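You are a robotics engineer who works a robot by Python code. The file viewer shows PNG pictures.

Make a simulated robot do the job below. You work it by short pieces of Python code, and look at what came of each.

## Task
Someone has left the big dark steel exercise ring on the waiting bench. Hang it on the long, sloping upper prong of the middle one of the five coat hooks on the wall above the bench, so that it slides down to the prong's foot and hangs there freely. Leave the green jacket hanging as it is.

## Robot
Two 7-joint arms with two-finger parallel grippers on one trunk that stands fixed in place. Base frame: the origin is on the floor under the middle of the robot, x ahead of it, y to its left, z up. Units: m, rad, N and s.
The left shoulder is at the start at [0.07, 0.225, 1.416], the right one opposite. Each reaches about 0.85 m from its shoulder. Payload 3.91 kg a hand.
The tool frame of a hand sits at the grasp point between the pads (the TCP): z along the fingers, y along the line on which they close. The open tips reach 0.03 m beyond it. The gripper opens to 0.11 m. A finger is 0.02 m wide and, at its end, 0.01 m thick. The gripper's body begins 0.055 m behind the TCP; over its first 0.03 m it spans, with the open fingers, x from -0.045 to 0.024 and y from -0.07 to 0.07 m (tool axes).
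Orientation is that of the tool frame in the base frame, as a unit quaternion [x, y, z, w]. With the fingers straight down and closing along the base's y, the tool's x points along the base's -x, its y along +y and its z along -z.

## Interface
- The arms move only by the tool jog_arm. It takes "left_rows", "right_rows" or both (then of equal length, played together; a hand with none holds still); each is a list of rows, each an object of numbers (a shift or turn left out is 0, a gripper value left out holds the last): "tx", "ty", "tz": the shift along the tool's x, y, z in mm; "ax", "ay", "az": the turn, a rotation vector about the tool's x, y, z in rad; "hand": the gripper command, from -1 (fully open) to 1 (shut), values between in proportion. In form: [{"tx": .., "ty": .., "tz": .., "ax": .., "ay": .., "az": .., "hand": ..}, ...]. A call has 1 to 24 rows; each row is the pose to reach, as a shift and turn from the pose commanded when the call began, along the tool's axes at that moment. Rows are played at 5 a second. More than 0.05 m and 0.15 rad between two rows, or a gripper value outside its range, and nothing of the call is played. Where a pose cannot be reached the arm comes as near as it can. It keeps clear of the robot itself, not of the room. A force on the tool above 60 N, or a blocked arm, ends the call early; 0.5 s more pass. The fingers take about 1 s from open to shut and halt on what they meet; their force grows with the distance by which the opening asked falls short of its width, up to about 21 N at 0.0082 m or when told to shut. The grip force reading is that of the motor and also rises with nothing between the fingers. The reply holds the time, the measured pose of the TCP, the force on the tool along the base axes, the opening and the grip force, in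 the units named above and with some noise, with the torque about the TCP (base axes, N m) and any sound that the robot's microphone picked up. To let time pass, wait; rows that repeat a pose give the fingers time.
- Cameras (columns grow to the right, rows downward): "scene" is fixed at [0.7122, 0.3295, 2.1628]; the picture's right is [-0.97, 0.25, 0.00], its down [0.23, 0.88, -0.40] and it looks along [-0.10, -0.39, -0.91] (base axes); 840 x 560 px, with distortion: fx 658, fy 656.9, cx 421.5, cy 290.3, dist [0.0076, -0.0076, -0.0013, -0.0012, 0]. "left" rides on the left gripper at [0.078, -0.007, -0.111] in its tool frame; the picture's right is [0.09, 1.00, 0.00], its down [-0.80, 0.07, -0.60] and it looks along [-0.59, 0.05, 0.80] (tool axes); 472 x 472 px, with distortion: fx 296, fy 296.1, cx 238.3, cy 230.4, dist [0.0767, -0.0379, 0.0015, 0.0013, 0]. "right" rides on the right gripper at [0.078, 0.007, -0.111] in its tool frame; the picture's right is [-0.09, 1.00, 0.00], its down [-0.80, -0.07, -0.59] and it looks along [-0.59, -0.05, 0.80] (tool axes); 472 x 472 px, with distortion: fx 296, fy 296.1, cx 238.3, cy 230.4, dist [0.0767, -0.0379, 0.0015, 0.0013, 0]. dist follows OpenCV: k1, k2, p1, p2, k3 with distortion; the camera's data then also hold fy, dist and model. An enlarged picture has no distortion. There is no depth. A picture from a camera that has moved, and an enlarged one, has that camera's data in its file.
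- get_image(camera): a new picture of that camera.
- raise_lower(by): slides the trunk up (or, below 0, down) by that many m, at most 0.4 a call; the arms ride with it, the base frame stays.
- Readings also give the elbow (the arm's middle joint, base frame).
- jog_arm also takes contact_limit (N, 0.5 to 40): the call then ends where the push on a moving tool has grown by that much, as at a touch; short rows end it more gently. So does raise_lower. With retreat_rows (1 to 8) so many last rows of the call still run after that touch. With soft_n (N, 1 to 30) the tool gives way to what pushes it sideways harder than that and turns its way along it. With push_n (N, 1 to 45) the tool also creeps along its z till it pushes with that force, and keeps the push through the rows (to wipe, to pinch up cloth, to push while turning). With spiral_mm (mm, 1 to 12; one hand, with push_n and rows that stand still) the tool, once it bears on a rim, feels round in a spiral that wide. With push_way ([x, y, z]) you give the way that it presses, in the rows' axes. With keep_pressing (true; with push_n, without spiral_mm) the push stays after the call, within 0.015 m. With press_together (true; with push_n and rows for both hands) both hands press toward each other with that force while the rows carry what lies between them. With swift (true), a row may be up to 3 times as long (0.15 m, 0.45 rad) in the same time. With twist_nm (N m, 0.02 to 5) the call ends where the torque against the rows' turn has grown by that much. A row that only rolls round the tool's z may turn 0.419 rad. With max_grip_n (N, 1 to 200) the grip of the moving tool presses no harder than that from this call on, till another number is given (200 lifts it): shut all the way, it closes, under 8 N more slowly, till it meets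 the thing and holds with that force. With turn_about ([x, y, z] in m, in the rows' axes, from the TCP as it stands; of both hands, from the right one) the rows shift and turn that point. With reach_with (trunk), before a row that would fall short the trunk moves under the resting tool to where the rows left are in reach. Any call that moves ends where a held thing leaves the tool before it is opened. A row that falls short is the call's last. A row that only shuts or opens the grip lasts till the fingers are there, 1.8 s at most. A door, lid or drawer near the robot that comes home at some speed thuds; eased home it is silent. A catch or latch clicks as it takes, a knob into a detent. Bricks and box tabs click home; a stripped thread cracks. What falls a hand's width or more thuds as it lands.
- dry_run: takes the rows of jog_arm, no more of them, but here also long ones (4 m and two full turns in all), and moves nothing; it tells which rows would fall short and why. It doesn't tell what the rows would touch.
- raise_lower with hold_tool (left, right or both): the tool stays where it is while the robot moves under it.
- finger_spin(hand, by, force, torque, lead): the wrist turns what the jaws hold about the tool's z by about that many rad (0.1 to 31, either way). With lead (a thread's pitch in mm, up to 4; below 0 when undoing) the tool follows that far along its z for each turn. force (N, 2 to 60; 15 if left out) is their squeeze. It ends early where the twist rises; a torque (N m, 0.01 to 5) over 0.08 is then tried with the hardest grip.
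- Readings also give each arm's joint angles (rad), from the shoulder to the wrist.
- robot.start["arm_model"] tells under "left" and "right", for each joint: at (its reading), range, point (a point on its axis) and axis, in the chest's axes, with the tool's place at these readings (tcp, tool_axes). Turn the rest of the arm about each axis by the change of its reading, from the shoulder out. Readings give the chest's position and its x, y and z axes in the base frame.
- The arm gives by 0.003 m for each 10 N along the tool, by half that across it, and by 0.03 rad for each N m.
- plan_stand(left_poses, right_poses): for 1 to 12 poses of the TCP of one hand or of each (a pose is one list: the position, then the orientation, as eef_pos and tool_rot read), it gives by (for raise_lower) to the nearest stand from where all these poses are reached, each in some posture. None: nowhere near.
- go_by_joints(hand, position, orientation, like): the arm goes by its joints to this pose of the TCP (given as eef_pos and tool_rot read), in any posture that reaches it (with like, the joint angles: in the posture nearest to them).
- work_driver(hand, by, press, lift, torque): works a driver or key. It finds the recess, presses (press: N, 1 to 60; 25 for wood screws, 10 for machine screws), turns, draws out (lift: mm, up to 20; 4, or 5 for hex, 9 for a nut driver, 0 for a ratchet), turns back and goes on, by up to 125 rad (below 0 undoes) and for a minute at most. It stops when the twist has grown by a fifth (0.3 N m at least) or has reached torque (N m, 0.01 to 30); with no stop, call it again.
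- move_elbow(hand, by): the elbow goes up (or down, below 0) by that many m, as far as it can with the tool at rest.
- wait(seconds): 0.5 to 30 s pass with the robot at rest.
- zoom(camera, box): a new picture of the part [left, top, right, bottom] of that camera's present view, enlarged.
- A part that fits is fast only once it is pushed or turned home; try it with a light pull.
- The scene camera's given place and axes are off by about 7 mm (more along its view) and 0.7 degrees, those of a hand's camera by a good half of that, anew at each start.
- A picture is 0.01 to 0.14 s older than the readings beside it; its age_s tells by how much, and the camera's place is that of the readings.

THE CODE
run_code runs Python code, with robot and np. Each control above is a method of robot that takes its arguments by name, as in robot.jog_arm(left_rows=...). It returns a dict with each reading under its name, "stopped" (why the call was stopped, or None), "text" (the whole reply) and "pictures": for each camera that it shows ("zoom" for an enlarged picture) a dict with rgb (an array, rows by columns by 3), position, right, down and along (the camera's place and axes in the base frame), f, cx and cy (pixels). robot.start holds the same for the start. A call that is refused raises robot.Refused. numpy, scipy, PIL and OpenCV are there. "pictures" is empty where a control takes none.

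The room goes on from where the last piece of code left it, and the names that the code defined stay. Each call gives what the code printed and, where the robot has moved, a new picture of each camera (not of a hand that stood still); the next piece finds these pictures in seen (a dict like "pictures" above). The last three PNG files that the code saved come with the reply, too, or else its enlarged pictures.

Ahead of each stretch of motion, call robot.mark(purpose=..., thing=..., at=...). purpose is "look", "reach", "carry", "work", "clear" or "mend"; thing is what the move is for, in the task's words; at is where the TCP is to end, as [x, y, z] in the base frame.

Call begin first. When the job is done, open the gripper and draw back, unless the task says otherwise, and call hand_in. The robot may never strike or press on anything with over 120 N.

Request:
begin()

```text
The code runs in /workdir/runs/start0.
time_s: 0.0
left_eef_pos: [0.4181, 0.1373, 1.4998]
left_tool_rot: [0.0, 1.0, 0.0, 0.0]
left_force: [0.2, -0.4, -0.1]
left_ft_torque: [0.0, 0.01, -0.02]
left_width: 0.11
left_gripper_force: 0.1
left_joint angles: [2.939, 0.213, -2.395, 1.595, -1.463, 1.276, 2.407]
left_elbow: [0.144, 0.2752, 1.7045]
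right_eef_pos: [0.3582, -0.1122, 1.5937]
right_tool_rot: [0.0, 1.0, 0.001, 0.0]
right_force: [-0.2, -0.3, 0.8]
right_ft_torque: [0.01, 0.03, 0.02]
right_width: 0.1098
right_gripper_force: 0.0
right_joint angles: [2.969, 0.386, -2.477, 1.508, 1.215, 2.009, -1.309]
right_elbow: [0.1353, -0.3261, 1.694]
trunk travel left (down, up): [-0.911, 0.029]
chest position: [0.0044, -0.0001, 1.4156]
chest axes: [[1.0, 0.0004, -0.003], [-0.0004, 1.0, 0.0002], [0.003, -0.0002, 1.0]]
at 0 s; pictures: scene, right, left
```

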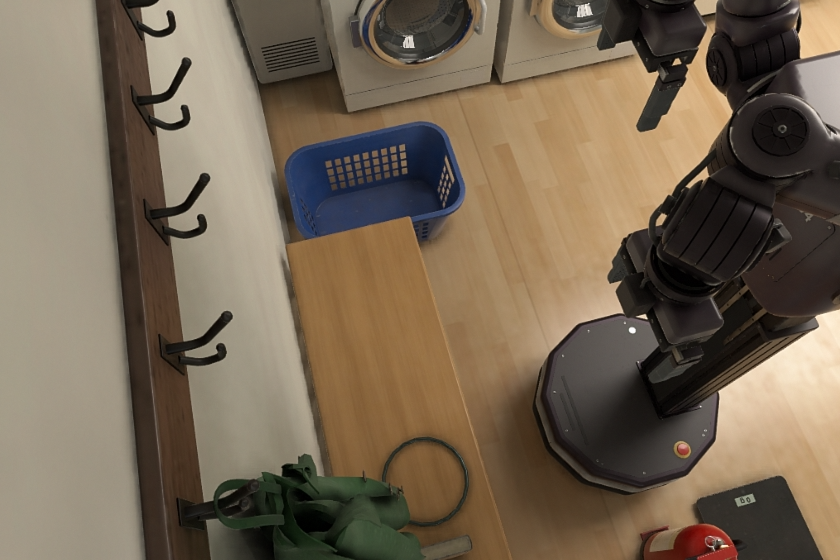

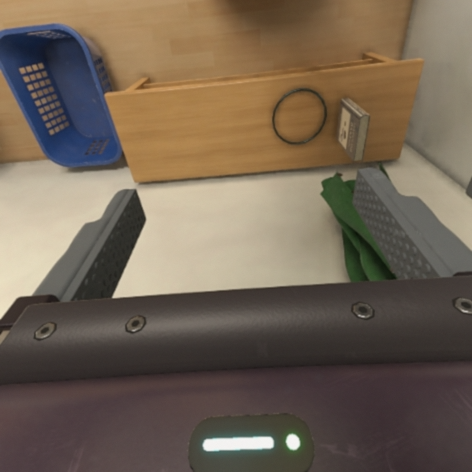

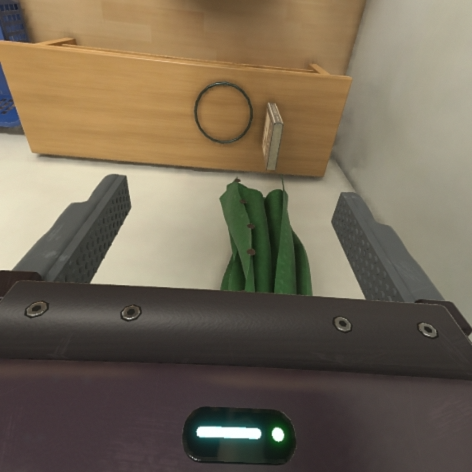

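```python
import json
s=robot.start
print(s.keys())
for k,v in s.items():
    if k not in('pictures','text'): print(k,v)
for c,p in s['pictures'].items():
    print(c,{k:(v if k!='rgb' else v.shape) for k,v in p.items()})
```

```text
dict_keys(['stopped', 'text', 'time_s', 'left_eef_pos', 'left_tool_rot', 'left_force', 'left_ft_torque', 'left_width', 'left_gripper_force', 'left_joint angles', 'left_elbow', 'right_eef_pos', 'right_tool_rot', 'right_force', 'right_ft_torque', 'right_width', 'right_gripper_force', 'right_joint angles', 'right_elbow', 'trunk travel left (down, up)', 'chest position', 'chest axes', 'pictures', 'arm_model'])
stopped None
time_s 0.0
left_eef_pos [0.4181, 0.1373, 1.4998]
left_tool_rot [0.0, 1.0, 0.0, 0.0]
left_force [0.2, -0.4, -0.1]
left_ft_torque [0.0, 0.01, -0.02]
left_width 0.11
left_gripper_force 0.1
left_joint angles [2.939, 0.213, -2.395, 1.595, -1.463, 1.276, 2.407]
left_elbow [0.144, 0.2752, 1.7045]
right_eef_pos [0.3582, -0.1122, 1.5937]
right_tool_rot [0.0, 1.0, 0.001, 0.0]
right_force [-0.2, -0.3, 0.8]
right_ft_torque [0.01, 0.03, 0.02]
right_width 0.1098
right_gripper_force 0.0
right_joint angles [2.969, 0.386, -2.477, 1.508, 1.215, 2.009, -1.309]
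right_elbow [0.1353, -0.3261, 1.694]
trunk travel left (down, up) [-0.911, 0.029]
chest position [0.0044, -0.0001, 1.4156]
chest axes [[1.0, 0.0004, -0.003], [-0.0004, 1.0, 0.0002], [0.003, -0.0002, 1.0]]
arm_model {'left': {'at': [2.93983, 0.21293, -2.39512, 1.59523, -1.46293, 1.27549, 2.40681], 'range': [[-1.15192, 2.96706], [-0.40143, 2.56563], [-2.56563, 2.56563], [0.03491, 2.51327], [-1.46608, 1.46608], [-2.00713, 2.00713], [-3.00197, 3.00197]], 'point': [[0.0657, 0.1553, 0.0004], [0.0657, 0.2253, 0.0003], [0.0831, 0.2444, 0.0866], [0.1386, 0.2755, 0.2877], [0.3546, 0.0889, 0.299], [0.4079, 0.1369, 0.2775], [0.4082, 0.1369, 0.2225]], 'axis': [[0.0, -1.0, 0.0002], [-0.9803, 0.0, 0.1974], [-0.1929, -0.2115, -0.9581], [0.635, 0.7175, -0.2863], [-0.2111, -0.1953, -0.9578], [-0.6703, 0.7421, -0.0036], [-0.0051, 0.0002, 1.0]], 'slides': [False, False, False, False, False, False, False], 'tcp': [0.4089, 0.1369, 0.0875], 'tool_axes': [[-1.0, 0.0001, -0.0051], [0.0001, 1.0, -0.0002], [0.0051, -0.0002, -1.0]]}, 'right': {'at': [2.96828, 0.38659, -2.47627, 1.50814, 1.21457, 2.00922, -1.30987], 'range': [[-1.15192, 2.96706], [-0.40143, 2.56563], [-2.56563, 2.56563], [0.03491, 2.51327], [-1.46608, 1.46608], [-2.00713, 2.00713], [-3.00197, 3.00197]], 'point': [[0.0657, -0.1547, 0.0004], [0.0657, -0.2247, 0.0004], [0.0798, -0.2586, 0.0826], [0.1291, -0.3263, 0.2762], [0.3658, -0.1786, 0.3379], [0.3481, -0.1131, 0.3698], [0.3483, -0.113, 0.3148]], 'axis': [[0.0, -1.0, 0.0002], [0.9855, 0.0, -0.1694], [0.1569, -0.3768, 0.9129], [-0.5581, 0.7288, 0.3967], [0.1055, -0.4119, 0.9051], [-0.966, -0.2585, -0.005], [0.0047, 0.002, -1.0]], 'slides': [False, False, False, False, False, False, False], 'tcp': [0.3489, -0.1127, 0.1798], 'tool_axes': [[-1.0, -0.0005, -0.0047], [-0.0006, 1.0, 0.002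], [0.0047, 0.002, -1.0]]}}
scene {'position': array([0.7122, 0.3295, 2.1628]), 'right': array([-0.9673,  0.2536,  0.    ]), 'down': array([ 0.2319,  0.8845, -0.4048]), 'along': array([-0.1027, -0.3916, -0.9144]), 'f': 658.0, 'cx': 421.5, 'cy': 290.3, 'fy': 656.9, 'dist': array([ 0.0076, -0.0076, -0.0013, -0.0012,  0.    ]), 'model': 'radial', 'age_s': 0.06, 'rgb': (560, 840, 3)}
right {'position': array([ 0.2791, -0.1066,  1.7047]), 'right': array([0.0851, 0.9964, 0.0022]), 'down': array([ 0.8025, -0.0699,  0.5926]), 'along': array([ 0.5906, -0.0486, -0.8054]), 'f': 296.0, 'cx': 238.3, 'cy': 230.4, 'fy': 296.1, 'dist': array([ 0.0767, -0.0379,  0.0015,  0.0013,  0.    ]), 'model': 'radial', 'age_s': 0.015, 'rgb': (472, 472, 3)}
left {'position': array([0.3389, 0.1313, 1.6136]), 'right': array([-0.089 ,  0.996 ,  0.0013]), 'down': array([0.8007, 0.0708, 0.5949]), 'along': array([ 0.5924,  0.0539, -0.8038]), 'f': 296.0, 'cx': 238.3, 'cy': 230.4, 'fy': 296.1, 'dist': array([ 0.0767, -0.0379,  0.0015,  0.0013,  0.    ]), 'model': 'radial', 'age_s': 0.029, 'rgb': (472, 472, 3)}
at 0 s; pictures: none, as the robot has not moved
```

```python
from PIL import Image
import cv2
from scipy.spatial.transform import Rotation as Rot
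from scipy.optimize import least_squares
Z={}
def zoom(name,cam,box,save=True):
    r=robot.zoom(camera=cam,box=box); p=r['pictures']['zoom']; Z[name]=p
    if save: Image.fromarray(p['rgb']).save(name+'.png')
    print(name,{k:(v if k!='rgb' else v.shape) for k,v in p.items()})
    return p
zoom('s_ring','scene',[360,420,500,550])
zoom('l_ring','left',[175,65,295,185])
zoom('r_ring','right',[260,65,380,185]);
```

```text
s_ring {'position': array([0.7122, 0.3295, 2.1628]), 'right': array([-0.9673,  0.2536,  0.    ]), 'down': array([ 0.2319,  0.8845, -0.4048]), 'along': array([-0.1027, -0.3916, -0.9144]), 'f': 2846.9, 'cx': 382.7, 'cy': -562.2, 'age_s': 0.06, 'rgb': (564, 840, 3)}
l_ring {'position': array([0.3389, 0.1313, 1.6136]), 'right': array([-0.089 ,  0.996 ,  0.0013]), 'down': array([0.8007, 0.0708, 0.5949]), 'along': array([ 0.5924,  0.0539, -0.8038]), 'f': 1168.8, 'cx': 249.0, 'cy': 646.1, 'age_s': 0.029, 'rgb': (472, 472, 3)}
r_ring {'position': array([ 0.2791, -0.1066,  1.7047]), 'right': array([0.0851, 0.9964, 0.0022]), 'down': array([ 0.8025, -0.0699,  0.5926]), 'along': array([ 0.5906, -0.0486, -0.8054]), 'f': 1183.7, 'cx': -84.9, 'cy': 650.2, 'age_s': 0.015, 'rgb': (472, 472, 3)}
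at 0 s; pictures: s_ring.png, l_ring.png, r_ring.png
```

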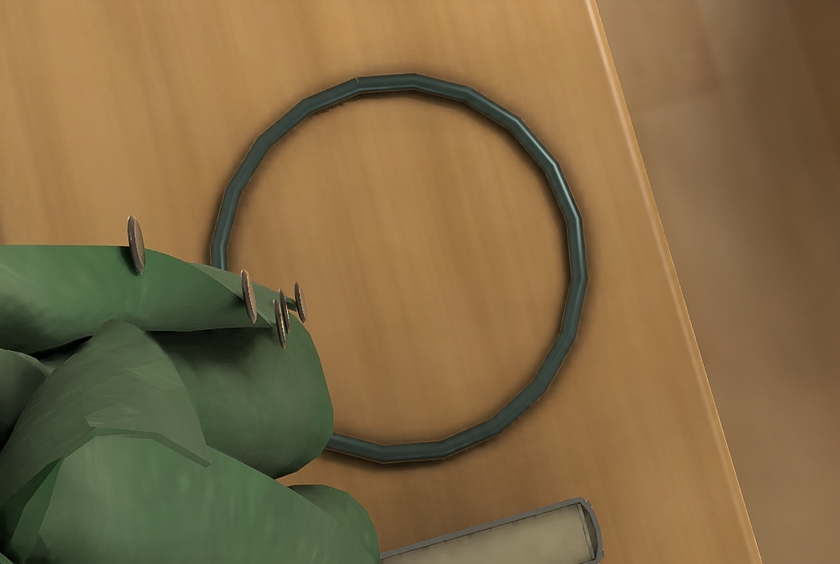

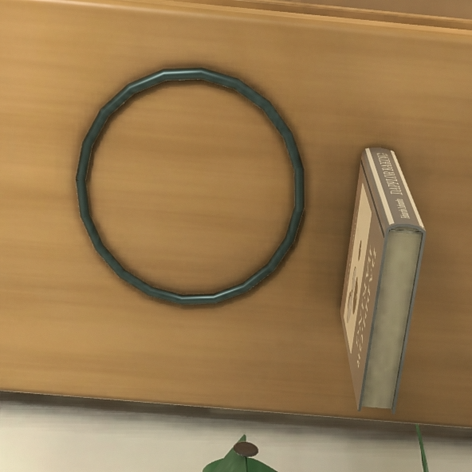

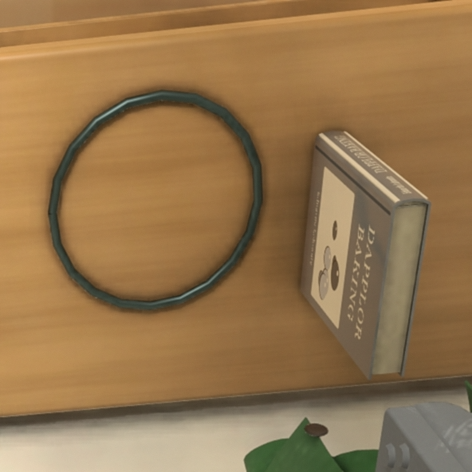

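```python
def ray(p,u,v):
    fy=p.get('fy',p['f'])
    if 'dist' in p:
        K=np.array([[p['f'],0,p['cx']],[0,fy,p['cy']],[0,0,1.]])
        x,y=cv2.undistortPoints(np.array([[[u,v]]],float),K,np.array(p['dist']))[0,0]
    else: x,y=(u-p['cx'])/p['f'],(v-p['cy'])/fy
    d=np.array(p['right'])*x+np.array(p['down'])*y+np.array(p['along'])
    return np.array(p['position']),d/np.linalg.norm(d)
def proj(p,X):
    X=np.atleast_2d(X)-p['position']; Rm=np.array([p['right'],p['down'],p['along']]); c=X@Rm.T
    fy=p.get('fy',p['f'])
    K=np.array([[p['f'],0,p['cx']],[0,fy,p['cy']],[0,0,1.]])
    return cv2.projectPoints(c,np.zeros(3),np.zeros(3),K,np.array(p.get('dist',np.zeros(5))))[0][:,0]
def tri(rays):
    A=np.zeros((3,3));b=np.zeros(3)
    for o,d in rays:
        M=np.eye(3)-np.outer(d,d);A+=M;b+=M@o
    X=np.linalg.solve(A,b)
    return X,[round(float(np.linalg.norm(np.cross(X-o,d))),4) for o,d in rays]
def onz(p,u,v,z):
    o,d=ray(p,u,v);return o+d*(z-o[2])/d[2]
def onx(p,u,v,x):
    o,d=ray(p,u,v);return o+d*(x-o[0])/d[0]
np.set_printoptions(precision=4,suppress=True)
print(tri([ray(Z['s_ring'],398,267),ray(Z['l_ring'],190,187),ray(Z['r_ring'],156,200)]))
print('book corner',tri([ray(Z['s_ring'],585,499),ray(Z['l_ring'],388,227),ray(Z['r_ring'],395,204)]))
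print('book corner2',tri([ray(Z['l_ring'],359,410),ray(Z['r_ring'],369,378)]))
print('book bottom',tri([ray(Z['l_ring'],362,151),ray(Z['r_ring'],319,135)]))
zoom('s_h3','scene',[125,160,235,260])
zoom('s_hall','scene',[80,0,300,380])
zoom('s_h2','scene',[140,295,250,395]);
```

```text
(array([0.6462, 0.109 , 0.4685]), [0.0029, 0.006, 0.0041])
book corner (array([0.5975, 0.2661, 0.7021]), [0.0037, 0.0063, 0.0036])
book corner2 (array([0.7437, 0.2605, 0.718 ]), [0.0041, 0.0041])
book bottom (array([0.5921, 0.259 , 0.4966]), [0.0055, 0.0055])
s_h3 {'position': array([0.7122, 0.3295, 2.1628]), 'right': array([-0.9673,  0.2536,  0.    ]), 'down': array([ 0.2319,  0.8845, -0.4048]), 'along': array([-0.1027, -0.3916, -0.9144]), 'f': 3710.3, 'cx': 1777.7, 'cy': 733.9, 'age_s': 0.06, 'rgb': (564, 840, 3)}
s_hall {'position': array([0.7122, 0.3295, 2.1628]), 'right': array([-0.9673,  0.2536,  0.    ]), 'down': array([ 0.2319,  0.8845, -0.4048]), 'along': array([-0.1027, -0.3916, -0.9144]), 'f': 978.1, 'cx': 644.1, 'cy': 430.6, 'age_s': 0.06, 'rgb': (564, 840, 3)}
s_h2 {'position': array([0.7122, 0.3295, 2.1628]), 'right': array([-0.9673,  0.2536,  0.    ]), 'down': array([ 0.2319,  0.8845, -0.4048]), 'along': array([-0.1027, -0.3916, -0.9144]), 'f': 3710.3, 'cx': 1694.4, 'cy': -27.1, 'age_s': 0.06, 'rgb': (564, 840, 3)}
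at 0 s; pictures: s_h3.png, s_hall.png, s_h2.png
```

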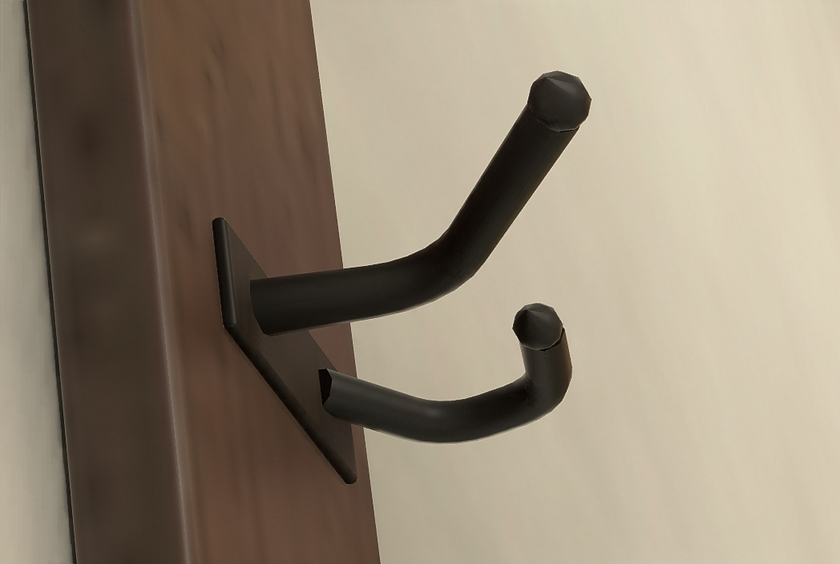

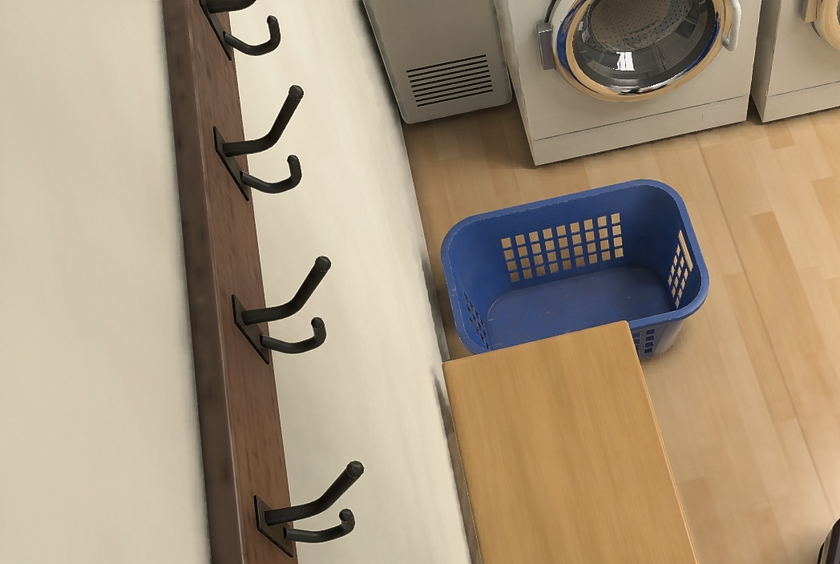

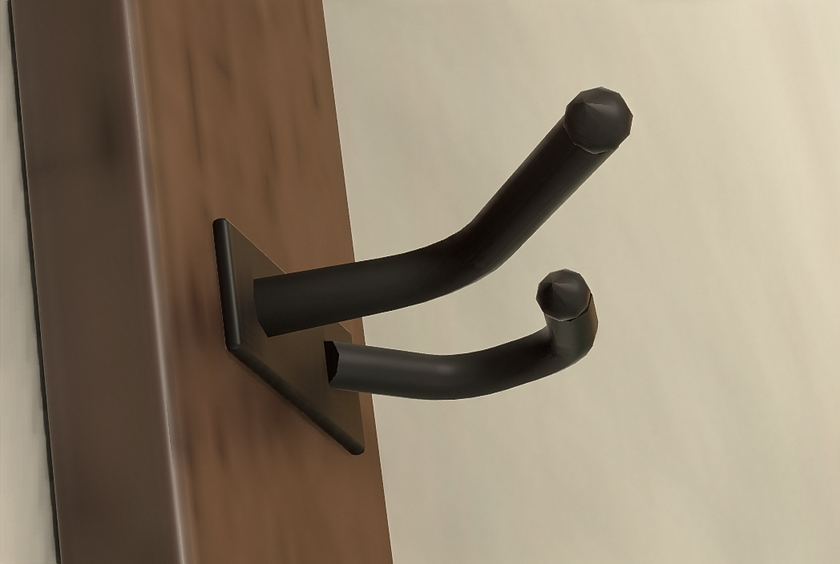

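```python
P0=robot.start['pictures']
sc=P0['scene']
for nm,c,uv,z in [('floor wall','scene',(259,88),0),('floor wall','scene',(277,175),0),('floor wall','right',(2,163),0),('floor wall','right',(48,159),0),
  ('bench bk','scene',(287,245),.46),('bench fr','scene',(410,217),.46),('bench fr2','scene',(510,555),.46),('bench bk2','scene',(330,470),.46),
  ('bench bk','right',(136,182),.46),('bench fr','right',(105,93),.46),('bench bk L','right',(399,158),.46),('bench fr L','right',(424,59),.46),
  ('bench bk','left',(31,152),.46),('bench bk L','left',(324,176),.46),('bench fr L','left',(352,77),.46)]:
    print(nm,c,onz(P0[c],*uv,z))
print(tri([ray(sc,287,245),ray(P0['right'],136,182),ray(P0['left'],31,152)]))
print(tri([ray(sc,410,217),ray(P0['right'],105,93)]))
for x in (0.84,0.86,0.88,0.9):
    print(x,'foot3',onx(Z['s_h3'],260,307,x),'foot2',onx(Z['s_h2'],262,308,x),'foot4',onx(Z['s_hall'],226,149,x), 'f1',onx(sc,186,512,x))
for nm,pts in [('s_ring',[(398,82),(578,265),(400,454),(219,255)]),('l_ring',[(180,75),(298,195),(195,299),(83,185)])]:
    print([onz(Z[nm],*q,0.4685) for q in pts])
zoom('s_jack','scene',[150,420,450,560]);zoom('l_jack','left',[190,150,340,300]);zoom('r_jack','right',[290,150,430,290]);
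```

```text
floor wall scene [ 0.888  -1.6567  0.    ]
floor wall scene [ 0.8883 -1.2143  0.    ]
floor wall right [ 0.9089 -1.5694  0.    ]
floor wall right [ 0.9053 -1.2914  0.    ]
bench bk scene [ 0.8636 -0.639   0.46  ]
bench fr scene [ 0.4934 -0.6395  0.46  ]
bench fr2 scene [0.4917 0.3284 0.46  ]
bench bk2 scene [0.8702 0.0225 0.46  ]
bench bk right [ 0.874  -0.6291  0.46  ]
bench fr right [ 0.4969 -0.6346  0.46  ]
bench bk L right [0.8624 0.547  0.46  ]
bench fr L right [0.4898 0.5441 0.46  ]
bench bk left [ 0.8759 -0.6437  0.46  ]
bench bk L left [0.8713 0.5447 0.46  ]
bench fr L left [0.4992 0.5398 0.46  ]
(array([ 0.8589, -0.6173,  0.4959]), [0.0018, 0.0033, 0.0019])
(array([ 0.4949, -0.6295,  0.4751]), [0.0013, 0.0013])
0.84 foot3 [0.84   0.0429 1.7463] foot2 [0.84   0.15   1.7461] foot4 [ 0.84   -0.0657  1.7449] f1 [0.84   0.2563 1.7443]
0.86 foot3 [ 0.86   -0.0019  1.6811] foot2 [0.86   0.1219 1.6809] foot4 [ 0.86   -0.1276  1.6795] f1 [0.86   0.2449 1.6789]
0.88 foot3 [ 0.88   -0.0468  1.616 ] foot2 [0.88   0.0939 1.6157] foot4 [ 0.88   -0.1894  1.6142] f1 [0.88   0.2334 1.6134]
0.9 foot3 [ 0.9    -0.0916  1.5508] foot2 [0.9    0.0658 1.5505] foot4 [ 0.9    -0.2513  1.5488] f1 [0.9    0.222  1.5479]
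[array([0.6189, 0.0093, 0.4685]), array([0.5453, 0.1371, 0.4685]), array([0.6709, 0.2106, 0.4685]), array([0.7442, 0.0791, 0.4685])]
[array([0.5548, 0.09  , 0.4685]), array([0.6488, 0.207 , 0.4685]), array([0.7578, 0.116 , 0.4685]), array([0.6577, 0.004 , 0.4685])]
s_jack {'position': array([0.7122, 0.3295, 2.1628]), 'right': array([-0.9673,  0.2536,  0.    ]), 'down': array([ 0.2319,  0.8845, -0.4048]), 'along': array([-0.1027, -0.3916, -0.9144]), 'f': 1845.7, 'cx': 759.7, 'cy': -252.4, 'age_s': 0.06, 'rgb': (564, 840, 3)}
l_jack {'position': array([0.3389, 0.1313, 1.6136]), 'right': array([-0.089 ,  0.996 ,  0.0013]), 'down': array([0.8007, 0.0708, 0.5949]), 'along': array([ 0.5924,  0.0539, -0.8038]), 'f': 936.6, 'cx': 152.8, 'cy': 253.0, 'age_s': 0.029, 'rgb': (472, 472, 3)}
r_jack {'position': array([ 0.2791, -0.1066,  1.7047]), 'right': array([0.0851, 0.9964, 0.0022]), 'down': array([ 0.8025, -0.0699,  0.5926]), 'along': array([ 0.5906, -0.0486, -0.8054]), 'f': 1004.7, 'cx': -167.9, 'cy': 270.9, 'age_s': 0.015, 'rgb': (472, 472, 3)}
at 0 s; pictures: s_jack.png, l_jack.png, r_jack.png
```

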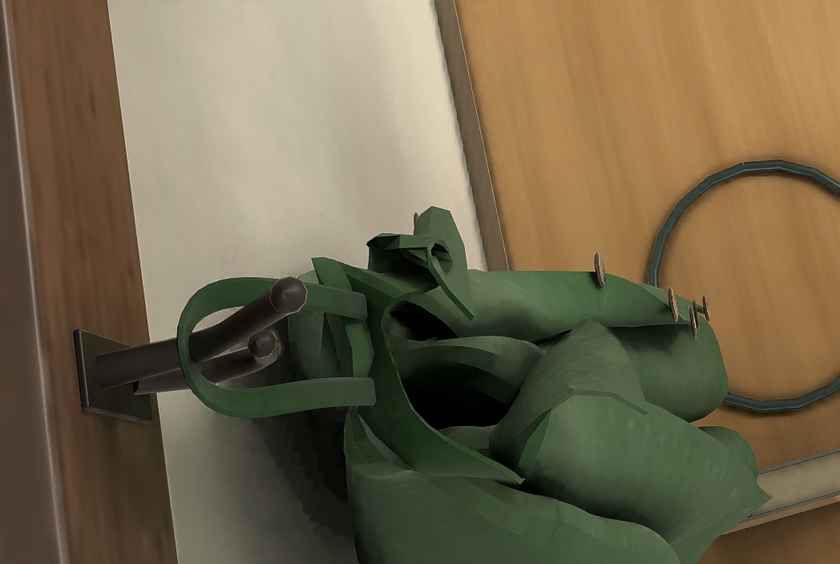

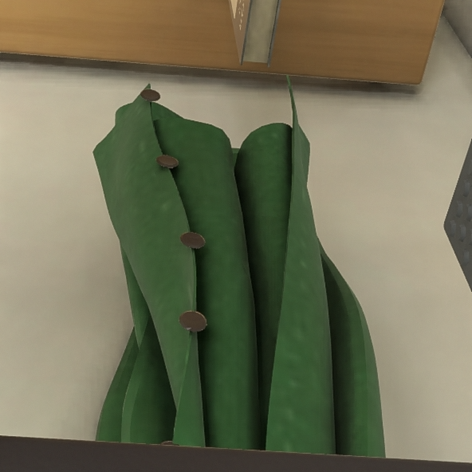

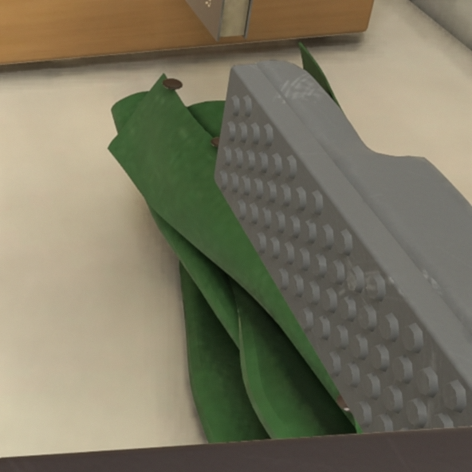

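```python
def ony(p,u,v,y):
    o,d=ray(p,u,v);return o+d*(y-o[1])/d[1]
for nm,y,pts in [('s_h3',-0.0468,[(260,307),(380,291),(430,277),(458,255),(559,101),(327,390),(440,422),(545,385),(537,326),(219,220),(350,480)]),
                 ('s_h2',0.0939,[(262,308),(390,286),(445,268),(478,246),(599,120),(332,365),(450,377),(570,338),(562,294)])]:
    for q in pts: print(nm,q,ony(Z[nm],*q,y))
def sh(r,dy): return (r[0]+np.array([0,dy,0]),r[1])
print('tip',tri([ray(Z['s_h3'],559,101),sh(ray(Z['s_h2'],599,120),-0.1407),sh(ray(Z['s_hall'],296,92),0.1426),sh(ray(Z['s_jack'],288,295),-0.2802)]))
print('button low',tri([ray(Z['s_jack'],706,308),ray(Z['l_jack'],150,95),ray(Z['r_jack'],173,84)]))
print('button 2',tri([ray(Z['s_jack'],695,315),ray(Z['l_jack'],167,162),ray(Z['r_jack'],219,143)]))
print('button 4',tri([ray(Z['s_jack'],673,304),ray(Z['l_jack'],193,321)]))
print('corner',tri([ray(Z['l_jack'],94,151),ray(Z['r_jack'],109,148)]))
print('tipR',tri([ray(Z['l_jack'],288,76),ray(Z['r_jack'],300,43)]))
AM=robot.start['arm_model']
def fk(hand,q,chest=np.array([0.0044,0,1.4156]),full=False):
    m=AM[hand];R=np.eye(3);t=np.zeros(3);pts=[]
    for i in range(7):
        a=np.array(m['axis'][i]);a=a/np.linalg.norm(a);p=np.array(m['point'][i])
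        pts.append(R@p+t+chest)
        Ri=Rot.from_rotvec(a*(q[i]-m['at'][i])).as_matrix()
        t=R@(p-Ri@p)+t;R=R@Ri
    P=R@np.array(m['tcp'])+t+chest;Rt=R@np.array(m['tool_axes']).T
    return (P,Rt,np.array(pts)) if full else (P,Rt)
print(fk('left',robot.start['left_joint angles'],full=True))
print(fk('left',np.zeros(7),full=True))
zoom('s_lhand','scene',[590,200,760,390]);zoom('s_rhand','scene',[580,0,740,140]);
```

```text
s_h3 (260, 307) [ 0.88   -0.0468  1.6159]
s_h3 (380, 291) [ 0.8608 -0.0468  1.6129]
s_h3 (430, 277) [ 0.852  -0.0468  1.6138]
s_h3 (458, 255) [ 0.8457 -0.0468  1.6184]
s_h3 (559, 101) [ 0.8177 -0.0468  1.6545]
s_h3 (327, 390) [ 0.8791 -0.0468  1.5867]
s_h3 (440, 422) [ 0.8651 -0.0468  1.5684]
s_h3 (545, 385) [ 0.8447 -0.0468  1.5729]
s_h3 (537, 326) [ 0.8403 -0.0468  1.5922]
s_h3 (219, 220) [ 0.8768 -0.0468  1.6424]
s_h3 (350, 480) [ 0.8858 -0.0468  1.5558]
s_h2 (262, 308) [0.88   0.0939 1.6158]
s_h2 (390, 286) [0.8613 0.0939 1.6125]
s_h2 (445, 268) [0.8521 0.0939 1.6144]
s_h2 (478, 246) [0.8453 0.0939 1.6198]
s_h2 (599, 120) [0.8171 0.0939 1.6547]
s_h2 (332, 365) [0.879  0.0939 1.5864]
s_h2 (450, 377) [0.8652 0.0939 1.569 ]
s_h2 (570, 338) [0.8439 0.0939 1.5734]
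s_h2 (562, 294) [0.8398 0.0939 1.5928]
tip (array([ 0.8176, -0.0467,  1.6538]), [0.0005, 0.0006, 0.0008, 0.0006])
button low (array([0.7072, 0.166 , 0.8784]), [0.002, 0.0045, 0.0033])
button 2 (array([0.7158, 0.1798, 0.9734]), [0.0026, 0.0046, 0.0031])
button 4 (array([0.7252, 0.1945, 1.1582]), [0.0024, 0.0024])
corner (array([0.7739, 0.1173, 0.8686]), [0.0027, 0.0027])
tipR (array([0.688 , 0.2832, 0.8575]), [0.004, 0.004])
(array([0.4133, 0.1368, 1.5029]), array([[-1.    , -0.0001,  0.0041],
       [-0.0001,  1.    , -0.0008],
       [-0.0041, -0.0008, -1.    ]]), array([[0.0701, 0.1553, 1.416 ],
       [0.0701, 0.2253, 1.4159],
       [0.0876, 0.2444, 1.5022],
       [0.1432, 0.2755, 1.7032],
       [0.3592, 0.0889, 1.7144],
       [0.4125, 0.1369, 1.6929],
       [0.4128, 0.1369, 1.6379]]))
(array([0.0727, 0.2252, 0.5662]), array([[-1.    ,  0.    ,  0.003 ],
       [ 0.    ,  1.    , -0.0001],
       [-0.003 , -0.0001, -1.    ]]), array([[0.0701, 0.1553, 1.416 ],
       [0.0701, 0.2253, 1.4161],
       [0.0703, 0.2253, 1.326 ],
       [0.091 , 0.2253, 1.1161],
       [0.0719, 0.2252, 0.8311],
       [0.0721, 0.2252, 0.7562],
       [0.0723, 0.2252, 0.7012]]))
s_lhand {'position': array([0.7122, 0.3295, 2.1628]), 'right': array([-0.9673,  0.2536,  0.    ]), 'down': array([ 0.2319,  0.8845, -0.4048]), 'along': array([-0.1027, -0.3916, -0.9144]), 'f': 1949.4, 'cx': -331.5, 'cy': 267.5, 'age_s': 0.06, 'rgb': (564, 840, 3)}
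s_rhand {'position': array([0.7122, 0.3295, 2.1628]), 'right': array([-0.9673,  0.2536,  0.    ]), 'down': array([ 0.2319,  0.8845, -0.4048]), 'along': array([-0.1027, -0.3916, -0.9144]), 'f': 2656.5, 'cx': -542.6, 'cy': 1170.5, 'age_s': 0.06, 'rgb': (564, 840, 3)}
at 0 s; pictures: s_lhand.png, s_rhand.png
```

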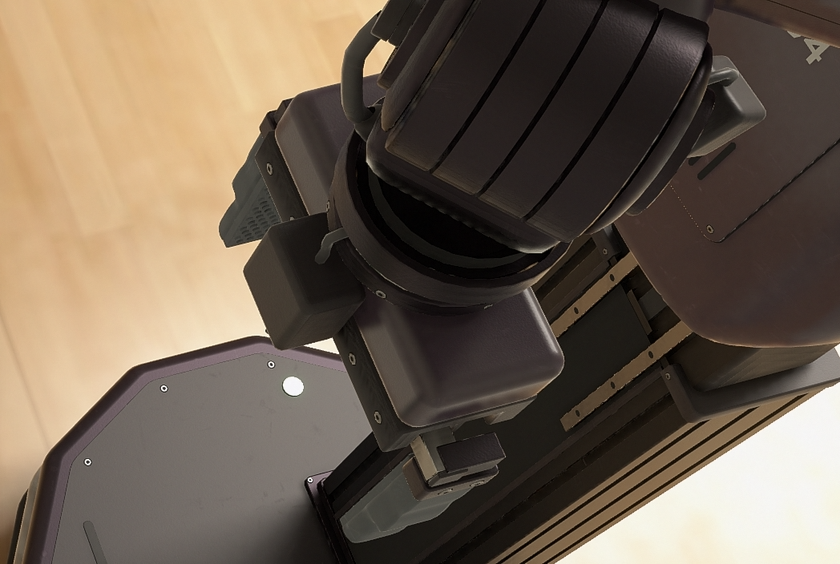

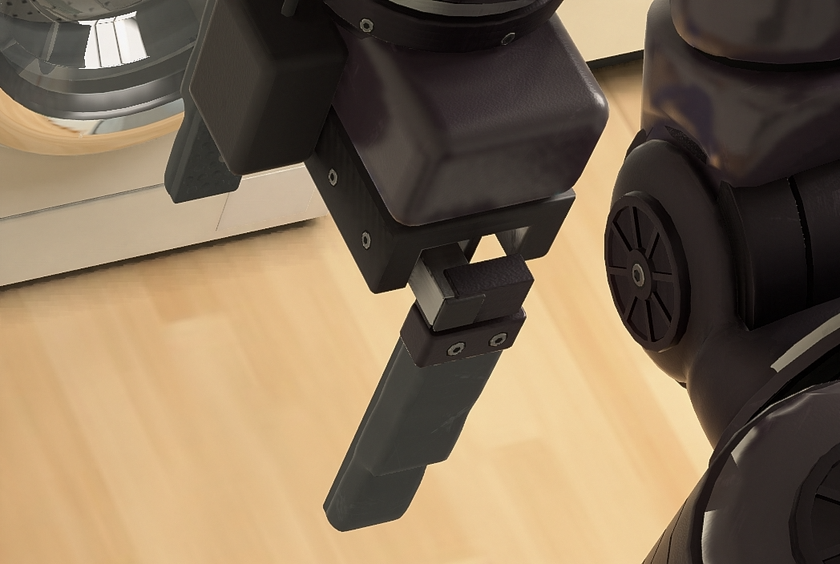

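```python
R0=np.diag([-1.,1,-1])
def Rz(a): return Rot.from_euler('z',a,degrees=True).as_matrix()
def Rtool(head,th,roll=0):
    # head: azimuth of grip point from ring centre; th: tilt of the ring
    return Rz(head+90)@Rot.from_euler('x',-th,degrees=True).as_matrix()@R0@Rz(roll)
print(Rtool(0,90))
cmd={'p':np.array(robot.start['left_eef_pos']),'R':Rot.from_quat(robot.start['left_tool_rot']).as_matrix()}
def mkrows(poses,hands=None):
    rows=[]
    for i,(p,R) in enumerate(poses):
        t=cmd['R'].T@(np.array(p)-cmd['p'])*1000; a=Rot.from_matrix(cmd['R'].T@R).as_rotvec()
        r=dict(tx=t[0],ty=t[1],tz=t[2],ax=a[0],ay=a[1],az=a[2]); r={k:float(v) for k,v in r.items()}
        if hands is not None and hands[i] is not None: r['hand']=float(hands[i])
        rows.append(r)
    return rows
def tcp_from_grip(g,R,d=0.026): return np.array(g)-R[:,2]*d
def keyposes(dz1,dz2=0.0):
    K=[]
    for g,h,t,ro,dz in [((0.664,0.009,0.62),-80,0,0,dz1),((0.664,0.009,0.468),-80,0,0,dz1),((0.67,-0.02,0.57),-78,30,0,dz1),((0.68,-0.04,0.645),-65,60,0,dz1),((0.68,-0.04,0.70),-35,90,0,dz1),
       ((0.68,-0.04,0.85),-15,90,0,dz1),((0.77,-0.025,1.69),-10,90,0,dz2),((0.84,-0.02,1.675),-10,90,0,dz2),((0.85,-0.02,1.625),-10,90,0,dz2)]:
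        R=Rtool(h,t,ro);K.append((tcp_from_grip(g,R)-np.array([0,0,dz]),R))
    return K
for dz in(-0.6,-0.68):
    r=robot.dry_run(left_rows=mkrows(keyposes(dz,0.025)));print(dz,r['text'])
def ik(hand,p,R,q0,w=0.02):
    lo,hi=np.array(AM[hand]['range']).T
    def f(q):
        P,Rt=fk(hand,q)
        return np.r_[(P-p)*10,Rot.from_matrix(Rt@R.T).as_rotvec()*2,w*(q-q0)]
    s=least_squares(f,np.clip(q0,lo+1e-4,hi-1e-4),bounds=(lo,hi));return s.x,np.linalg.norm(s.fun[:3])/10,np.linalg.norm(s.fun[3:6])/2
def interp(a,b,s):
    return a[0]+(b[0]-a[0])*s, a[1]@Rot.from_rotvec(Rot.from_matrix(a[1].T@b[1]).as_rotvec()*s).as_matrix()
q=np.array(robot.start['left_joint angles']);prev=(cmd['p'],cmd['R'])
for k in keyposes(-0.68,0.025):
    for s_ in np.linspace(0.1,1,10):
        q,e1,e2=ik('left',*interp(prev,k,s_),q)
    prev=k;print(q,round(e1,4),round(e2,4),fk('left',q,full=True)[2][3])
```

```text
[[-0. -0.  1.]
 [-1.  0. -0.]
 [ 0. -1. -0.]]
-0.6 left hand would fall short: row 1, 2 (row 1: joint 3 at its end (1 is at the shoulder); short by 0.045 m and 0.017 rad; another posture of the arm reaches the last pose; with reach_with the robot looks for a place from which the rows are in reach)
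-0.68 left hand would fall short: row 1, 2 (row 1: joint 3 at its end (1 is at the shoulder); short by 0.086 m and 0.035 rad; another posture of the arm reaches the last pose; with reach_with the robot looks for a place from which the rows are in reach)
[ 2.0675 -0.2858 -2.5656  0.5872 -1.1216  1.1627  2.7148] 0.0139 0.1075 [0.3281 0.1303 1.5377]
[ 1.7428 -0.3221 -2.5656  0.4416 -1.0706  0.9872  2.7191] 0.007 0.0495 [0.3498 0.12   1.4484]
[ 1.876   0.1141 -1.9816  0.8253 -0.9618  0.752   2.7672] 0.0 0.0 [0.3585 0.2413 1.4994]
[ 1.6562  0.5255 -1.5277  1.3027 -0.6429  0.3348  3.002 ] 0.0 0.0 [0.3385 0.3585 1.4406]
[ 1.2652  0.6364 -1.3187  1.7461  0.0057 -0.4674  2.8874] 0.0 0.0 [0.3128 0.388  1.3454]
[ 1.4295  0.3783 -1.0325  1.6909 -0.3781 -1.0294  3.002 ] 0.0 0.0 [0.3539 0.3202 1.3868]
[ 1.732   0.1073 -0.907   1.0391 -0.472  -0.8577  2.8705] 0.0 0.0 [0.364  0.2418 1.4772]
[ 1.8079 -0.0424 -0.9729  0.599  -0.3304 -0.5957  2.7566] 0.0 0.0 [0.3578 0.1961 1.498 ]
[ 1.7048  0.0078 -1.0325  0.7041 -0.2555 -0.5999  2.7702] 0.0 0.0 [0.366  0.2105 1.4671]
at 0 s; pictures: scene
```

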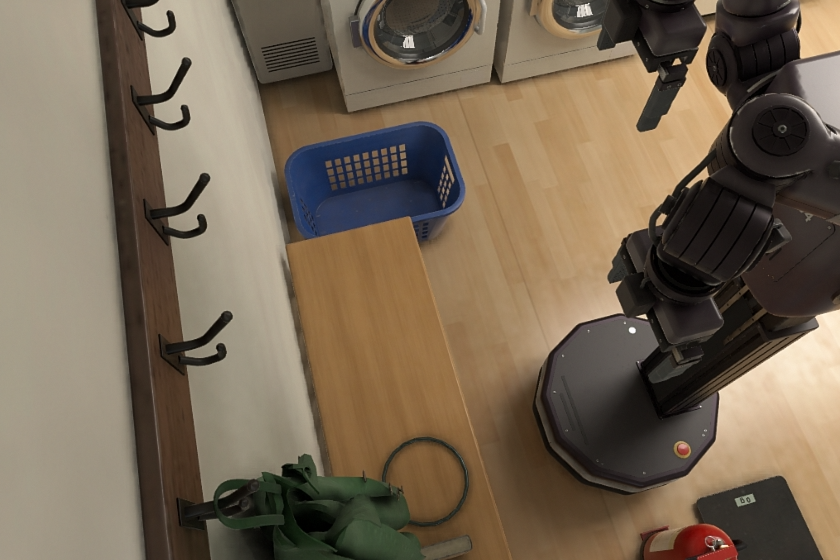

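```python
def ik_fix3(hand,p,R,q3,seeds):
    lo,hi=np.array(AM[hand]['range']).T; idx=[0,1,3,4,5,6]; best=None
    for q0 in seeds:
        def f(x):
            q=np.insert(x,2,q3);P,Rt=fk(hand,q)
            return np.r_[(P-p)*10,Rot.from_matrix(Rt@R.T).as_rotvec()*2]
        s=least_squares(f,np.clip(np.array(q0)[idx],lo[idx]+1e-3,hi[idx]-1e-3),bounds=(lo[idx],hi[idx]),max_nfev=40)
        if s.cost<1e-6: return np.insert(s.x,2,q3)
    return None
import time
t0=time.time()
Cc=np.array([0.646,0.109,0.468])
for al in(-80,-90,-100):
  for dz in(-0.52,-0.6,-0.68):
    R=Rtool(al,0);g=Cc+0.102*np.array([np.cos(np.radians(al)),np.sin(np.radians(al)),0]);p=tcp_from_grip(g,R)-[0,0,dz]
    print(al,dz)
    for q3 in(-2.5,-2.0,-1.3,-0.6,0):
        q=ik_fix3('left',p,R,q3,[[1.4,0,0,.7,-.8,-q3*0.8-1.2,2.4],[1.4,0,0,.7,-.8,-q3*0.8-1.2,-1.0]])
        if q is not None: print('   ',q.round(2),fk('left',q,full=True)[2][3]+[0,0,dz])
print(time.time()-t0)
```

```text
-80 -0.52
-80 -0.6
-80 -0.68
    [ 1.31 -0.26  0.    0.3  -0.88 -1.66  1.31] [0.3556 0.1479 0.6823]
-90 -0.52
-90 -0.6
-90 -0.68
    [ 1.35 -0.25  0.    0.23 -1.18 -1.63  1.42] [0.3582 0.1509 0.6934]
-100 -0.52
-100 -0.6
    [ 1.67 -0.27 -2.5   0.6  -0.98  0.81  2.48] [0.3559 0.1331 0.8295]
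-100 -0.68
    [ 1.87 -0.25 -2.5   0.74 -1.    0.92  2.52] [0.3495 0.1404 0.8074]
    [ 1.37 -0.25  0.    0.2  -1.43 -1.62  1.5 ] [0.3593 0.1521 0.6984]
1.8487250804901123
at 0 s; pictures: none, as the robot has not moved
```

```python
def U(a): return np.array([np.cos(np.radians(a)),np.sin(np.radians(a)),0])
def hingepath(C,al,Rr=0.102,n=20,head1=-45,drag=0.20):
    # the ring's far edge trails along the bench while the grip rises
    c=C-Rr*U(al);out=[];sp=0
    for i in range(1,n+1):
        s=i/n; th=90*(0.5*s+0.5*(3*s*s-2*s**3)); h=al+(head1-al)*s**2
        sd=drag*(3*s*s-2*s**3); c=c+U(h)*(sd-sp); sp=sd
        g=c+2*Rr*(np.cos(np.radians(th))*U(h)+np.array([0,0,np.sin(np.radians(th))]))
        out.append((g,h,th,c.copy()))
    return out
for al in(-105,-115):
  for dz in(-0.52,-0.58,-0.64):
    g=Cc+0.102*U(al);R=Rtool(al,0);D=np.array([0,0,dz])
    K=[(tcp_from_grip(g+[0,0,0.06],R)-D,R),(tcp_from_grip(g,R)-D,R)]
    for gg,h,th,c in hingepath(Cc,al)[1::2]:
        R=Rtool(h,th);K.append((tcp_from_grip(gg,R)-D,R))
    for gg,h,ro in[((0.70,-0.015,1.60),-10,-10),((0.78,-0.015,1.68),-5,-17),((0.835,-0.015,1.675),-5,-17),((0.86,-0.015,1.62),-5,-17)]:
        R=Rtool(h,90,ro);K.append((tcp_from_grip(gg,R)-[0,0,0.025],R))
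    print(al,dz,robot.dry_run(left_rows=mkrows(K))['text'])
    if dz==-0.58:
        q=np.array(robot.start['left_joint angles']);prev=(cmd['p'],cmd['R'])
        for k in K:
            for s_ in np.linspace(0.2,1,5): q,e1,e2=ik('left',*interp(prev,k,s_),q)
            prev=k;J=fk('left',q,full=True)[2];print('   ',q.round(2),round(e1,4),round(e2,4),(J[3]+D).round(3),(J[4]+D).round(3),(J[5]+D).round(3))
for x in hingepath(Cc,-110)[1::2]: print(x)
```

```text
-105 -0.52 every row is in reach
-105 -0.58 every row is in reach
    [ 1.86 -0.22 -2.55  0.86 -0.83  0.86  2.59] 0.0 0.0001 [0.353 0.149 0.905] [ 0.565 -0.006  0.793] [0.62  0.01  0.744]
    [ 1.71 -0.24 -2.57  0.75 -0.82  0.79  2.56] 0.0 0.0 [0.358 0.142 0.859] [ 0.569 -0.006  0.737] [0.62  0.01  0.684]
    [ 1.75 -0.17 -2.49  0.8  -0.79  0.81  2.55] 0.0 0.0 [0.362 0.164 0.873] [0.576 0.014 0.758] [0.626 0.026 0.703]
    [ 1.77 -0.08 -2.39  0.83 -0.76  0.85  2.56] 0.0 0.0 [0.365 0.186 0.882] [0.586 0.036 0.782] [0.635 0.044 0.726]
    [ 1.78  0.   -2.28  0.83 -0.73  0.89  2.58] 0.0 0.0 [0.366 0.211 0.885] [0.596 0.063 0.802] [0.646 0.064 0.747]
    [ 1.75  0.1  -2.14  0.84 -0.68  0.9   2.63] 0.0 0.0 [0.367 0.24  0.881] [0.605 0.096 0.816] [0.656 0.089 0.761]
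    [ 1.7   0.22 -1.98  0.88 -0.62  0.87  2.68] 0.0 0.0 [0.365 0.274 0.868] [0.609 0.133 0.817] [0.66  0.117 0.765]
    [ 1.62  0.36 -1.81  0.97 -0.53  0.77  2.75] 0.0 0.0 [0.358 0.313 0.845] [0.603 0.172 0.804] [0.655 0.145 0.758]
    [ 1.5   0.5  -1.65  1.1  -0.39  0.64  2.81] 0.0 0.0 [0.343 0.35  0.815] [0.585 0.204 0.778] [0.639 0.167 0.741]
    [ 1.36  0.61 -1.53  1.26 -0.21  0.47  2.85] 0.0 0.0 [0.322 0.381 0.782] [0.557 0.225 0.742] [0.612 0.18  0.717]
    [ 1.22  0.7  -1.46  1.42 -0.01  0.26  2.86] 0.0 0.0 [0.299 0.402 0.755] [0.521 0.23  0.705] [0.576 0.181 0.693]
    [ 1.1   0.74 -1.44  1.57  0.19  0.02  2.8 ] 0.0 0.0 [0.28  0.414 0.732] [0.481 0.219 0.672] [0.535 0.167 0.672]
    [ 1.41  0.28 -0.87  1.58 -0.38 -1.1   3.  ] 0.0 0.0001 [0.361 0.295 0.804] [0.465 0.091 0.974] [0.487 0.022 0.995]
    [ 1.66  0.06 -0.85  1.03 -0.29 -0.96  2.96] 0.0 0.0 [0.368 0.228 0.877] [0.527 0.062 1.047] [0.565 0.004 1.075]
    [ 1.76 -0.07 -0.89  0.65 -0.22 -0.74  2.91] 0.0 0.0 [0.361 0.189 0.905] [0.568 0.052 1.044] [0.62  0.004 1.07 ]
    [ 1.68 -0.08 -0.96  0.61 -0.13 -0.66  2.91] 0.0 0.0 [0.365 0.186 0.881] [0.589 0.048 0.992] [0.645 0.004 1.015]
-105 -0.64 every row is in reach
-115 -0.52 every row is in reach
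-115 -0.58 every row is in reach
    [ 1.92 -0.16 -2.51  1.01 -0.81  0.79  2.45] 0.0 0.0001 [0.352 0.165 0.922] [0.551 0.003 0.797] [0.603 0.017 0.744]
    [ 1.78 -0.19 -2.55  0.93 -0.76  0.73  2.46] 0.0 0.0 [0.36  0.158 0.881] [0.555 0.005 0.74 ] [0.603 0.017 0.684]
    [ 1.81 -0.12 -2.5   0.95 -0.74  0.78  2.45] 0.0 0.0 [0.362 0.176 0.891] [0.564 0.022 0.76 ] [0.612 0.031 0.703]
    [ 1.82 -0.06 -2.42  0.93 -0.71  0.86  2.46] 0.0 0.0 [0.363 0.194 0.896] [0.576 0.041 0.782] [0.625 0.046 0.726]
    [ 1.81  0.01 -2.33  0.89 -0.68  0.95  2.49] 0.0 0.0 [0.365 0.214 0.895] [0.589 0.064 0.802] [0.641 0.064 0.747]
    [ 1.78  0.09 -2.21  0.85 -0.65  1.    2.54] 0.0 0.0 [0.366 0.236 0.887] [0.602 0.093 0.814] [0.655 0.087 0.761]
    [ 1.72  0.19 -2.04  0.85 -0.6   0.99  2.61] 0.0 0.0 [0.366 0.265 0.872] [0.61  0.128 0.817] [0.663 0.114 0.765]
    [ 1.63  0.32 -1.85  0.92 -0.54  0.89  2.68] 0.0 0.0 [0.36  0.302 0.849] [0.608 0.166 0.805] [0.66  0.142 0.758]
    [ 1.51  0.47 -1.66  1.06 -0.42  0.74  2.76] 0.0 0.0 [0.346 0.343 0.817] [0.592 0.201 0.78 ] [0.645 0.166 0.741]
    [ 1.35  0.6  -1.52  1.24 -0.25  0.53  2.82] 0.0 0.0 [0.324 0.378 0.782] [0.561 0.224 0.744] [0.616 0.18  0.717]
    [ 1.2   0.7  -1.44  1.42 -0.04  0.29  2.84] 0.0 0.0 [0.298 0.402 0.752] [0.521 0.229 0.706] [0.575 0.18  0.693]
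    [ 1.07  0.74 -1.41  1.59  0.18 -0.    2.78] 0.0 0.0 [0.278 0.414 0.728] [0.476 0.216 0.672] [0.528 0.163 0.672]
    [ 1.41  0.28 -0.87  1.58 -0.38 -1.1   3.  ] 0.0 0.0001 [0.361 0.295 0.804] [0.465 0.091 0.974] [0.487 0.022 0.995]
    [ 1.66  0.06 -0.85  1.03 -0.29 -0.96  2.96] 0.0 0.0 [0.368 0.228 0.877] [0.527 0.062 1.047] [0.565 0.004 1.075]
    [ 1.76 -0.07 -0.89  0.65 -0.22 -0.74  2.91] 0.0 0.0 [0.361 0.189 0.905] [0.568 0.052 1.044] [0.62  0.004 1.07 ]
    [ 1.68 -0.08 -0.96  0.61 -0.13 -0.66  2.91] 0.0 0.0 [0.365 0.186 0.881] [0.589 0.048 0.992] [0.645 0.004 1.015]
-115 -0.64 every row is in reach
(array([0.6118, 0.0081, 0.4885]), -109.35, 5.76, array([0.679 , 0.1996, 0.468 ]))
(array([ 0.6151, -0.004 ,  0.5162]), -107.4, 13.680000000000001, array([0.6743, 0.1851, 0.468 ]))
(array([ 0.6227, -0.0183,  0.5484]), -104.15, 23.22, array([0.6686, 0.1635, 0.468 ]))
(array([ 0.6352, -0.0303,  0.5816]), -99.6, 33.84, array([0.6635, 0.1368, 0.468 ]))
(array([ 0.6513, -0.0366,  0.6122]), -93.75, 45.0, array([0.6608, 0.1073, 0.468 ]))
(array([ 0.6683, -0.0357,  0.6374]), -86.6, 56.15999999999999, array([0.6615, 0.0777, 0.468 ]))
(array([ 0.6826, -0.0278,  0.6555]), -78.15, 66.78, array([0.6661, 0.0509, 0.468 ]))
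(array([ 0.6911, -0.0151,  0.6662]), -68.39999999999999, 76.32000000000001, array([0.6733, 0.0297, 0.468 ]))
(array([ 0.6918, -0.0007,  0.671 ]), -57.349999999999994, 84.24, array([0.6808, 0.0165, 0.468 ]))
(array([0.6844, 0.0123, 0.672 ]), -45.0, 90.0, array([0.6844, 0.0123, 0.468 ]))
at 0 s; pictures: scene
```

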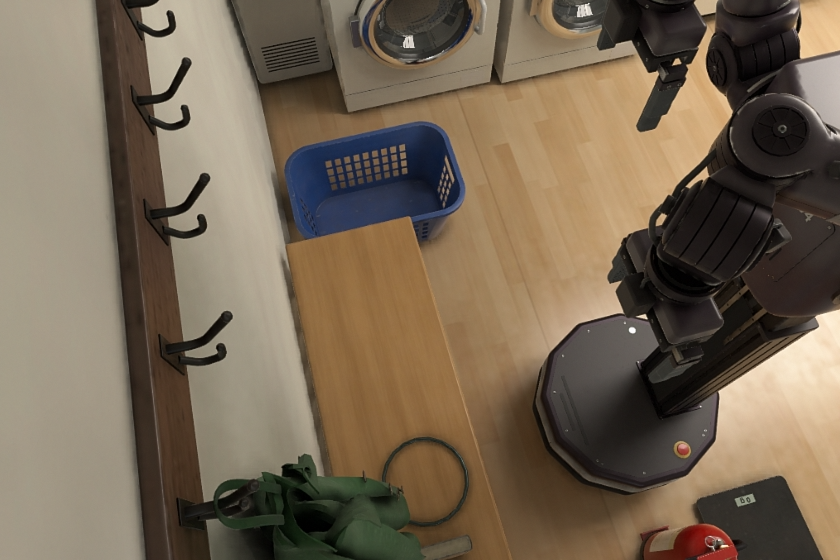

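```python
def show(r):
    print({k:r[k] for k in r if k.startswith('left_') or k in('stopped','time_s','chest position','trunk travel left (down, up)') or 'sound' in k})
g=Cc+0.102*U(-110)
robot.mark(purpose='reach',thing='the dark steel exercise ring',at=[float(g[0]),float(g[1]),0.494])
r=robot.raise_lower(by=-0.4);show(r)
r=robot.raise_lower(by=-0.15);show(r)
cmd['p']=cmd['p']+[0,0,-0.55]
for c in('left','right'):
    p=robot.get_image(camera=c)['pictures'][c];u,v=proj(p,Cc)[0]
    zoom(c[0]+'_ring2',c,[int(max(0,u-75)),int(max(0,v-75)),int(min(472,u+75)),int(min(472,v+75))])
```

```text
{'stopped': None, 'time_s': 5.4, 'left_eef_pos': [0.4179, 0.1363, 1.1015], 'left_tool_rot': [0.0, 1.0, 0.0, 0.0], 'left_force': [-0.1, -1.1, -0.7], 'left_ft_torque': [-0.02, -0.03, -0.02], 'left_width': 0.11, 'left_gripper_force': 0.1, 'left_joint angles': [2.937, 0.206, -2.4, 1.587, -1.468, 1.279, 2.4], 'left_elbow': [0.1448, 0.273, 1.3042], 'trunk travel left (down, up)': [-0.511, 0.429], 'chest position': [0.0029, -0.0003, 1.0163]}
{'stopped': None, 'time_s': 7.8, 'left_eef_pos': [0.4181, 0.1355, 0.9519], 'left_tool_rot': [0.0, 1.0, 0.0, 0.0], 'left_force': [0.0, 0.2, 0.3], 'left_ft_torque': [-0.02, 0.02, 0.03], 'left_width': 0.11, 'left_gripper_force': 0.0, 'left_joint angles': [2.939, 0.208, -2.4, 1.592, -1.457, 1.279, 2.407], 'left_elbow': [0.1434, 0.2755, 1.1533], 'trunk travel left (down, up)': [-0.361, 0.579], 'chest position': [0.0028, -0.0003, 0.8669]}
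l_ring2 {'position': array([0.3394, 0.1305, 1.0629]), 'right': array([-0.0895,  0.996 ,  0.0009]), 'down': array([0.8028, 0.0715, 0.592 ]), 'along': array([ 0.5895,  0.0538, -0.806 ]), 'f': 937.1, 'cx': 305.7, 'cy': 390.3, 'age_s': 0.037, 'rgb': (472, 472, 3)}
r_ring2 {'position': array([ 0.2782, -0.1075,  1.1537]), 'right': array([0.0884, 0.9961, 0.0026]), 'down': array([ 0.8031, -0.0727,  0.5914]), 'along': array([ 0.5893, -0.0502, -0.8064]), 'f': 940.6, 'cx': -64.5, 'cy': 393.8, 'age_s': 0.022, 'rgb': (472, 472, 3)}
at 8 s; pictures: scene, right, left, l_ring2.png, r_ring2.png
```

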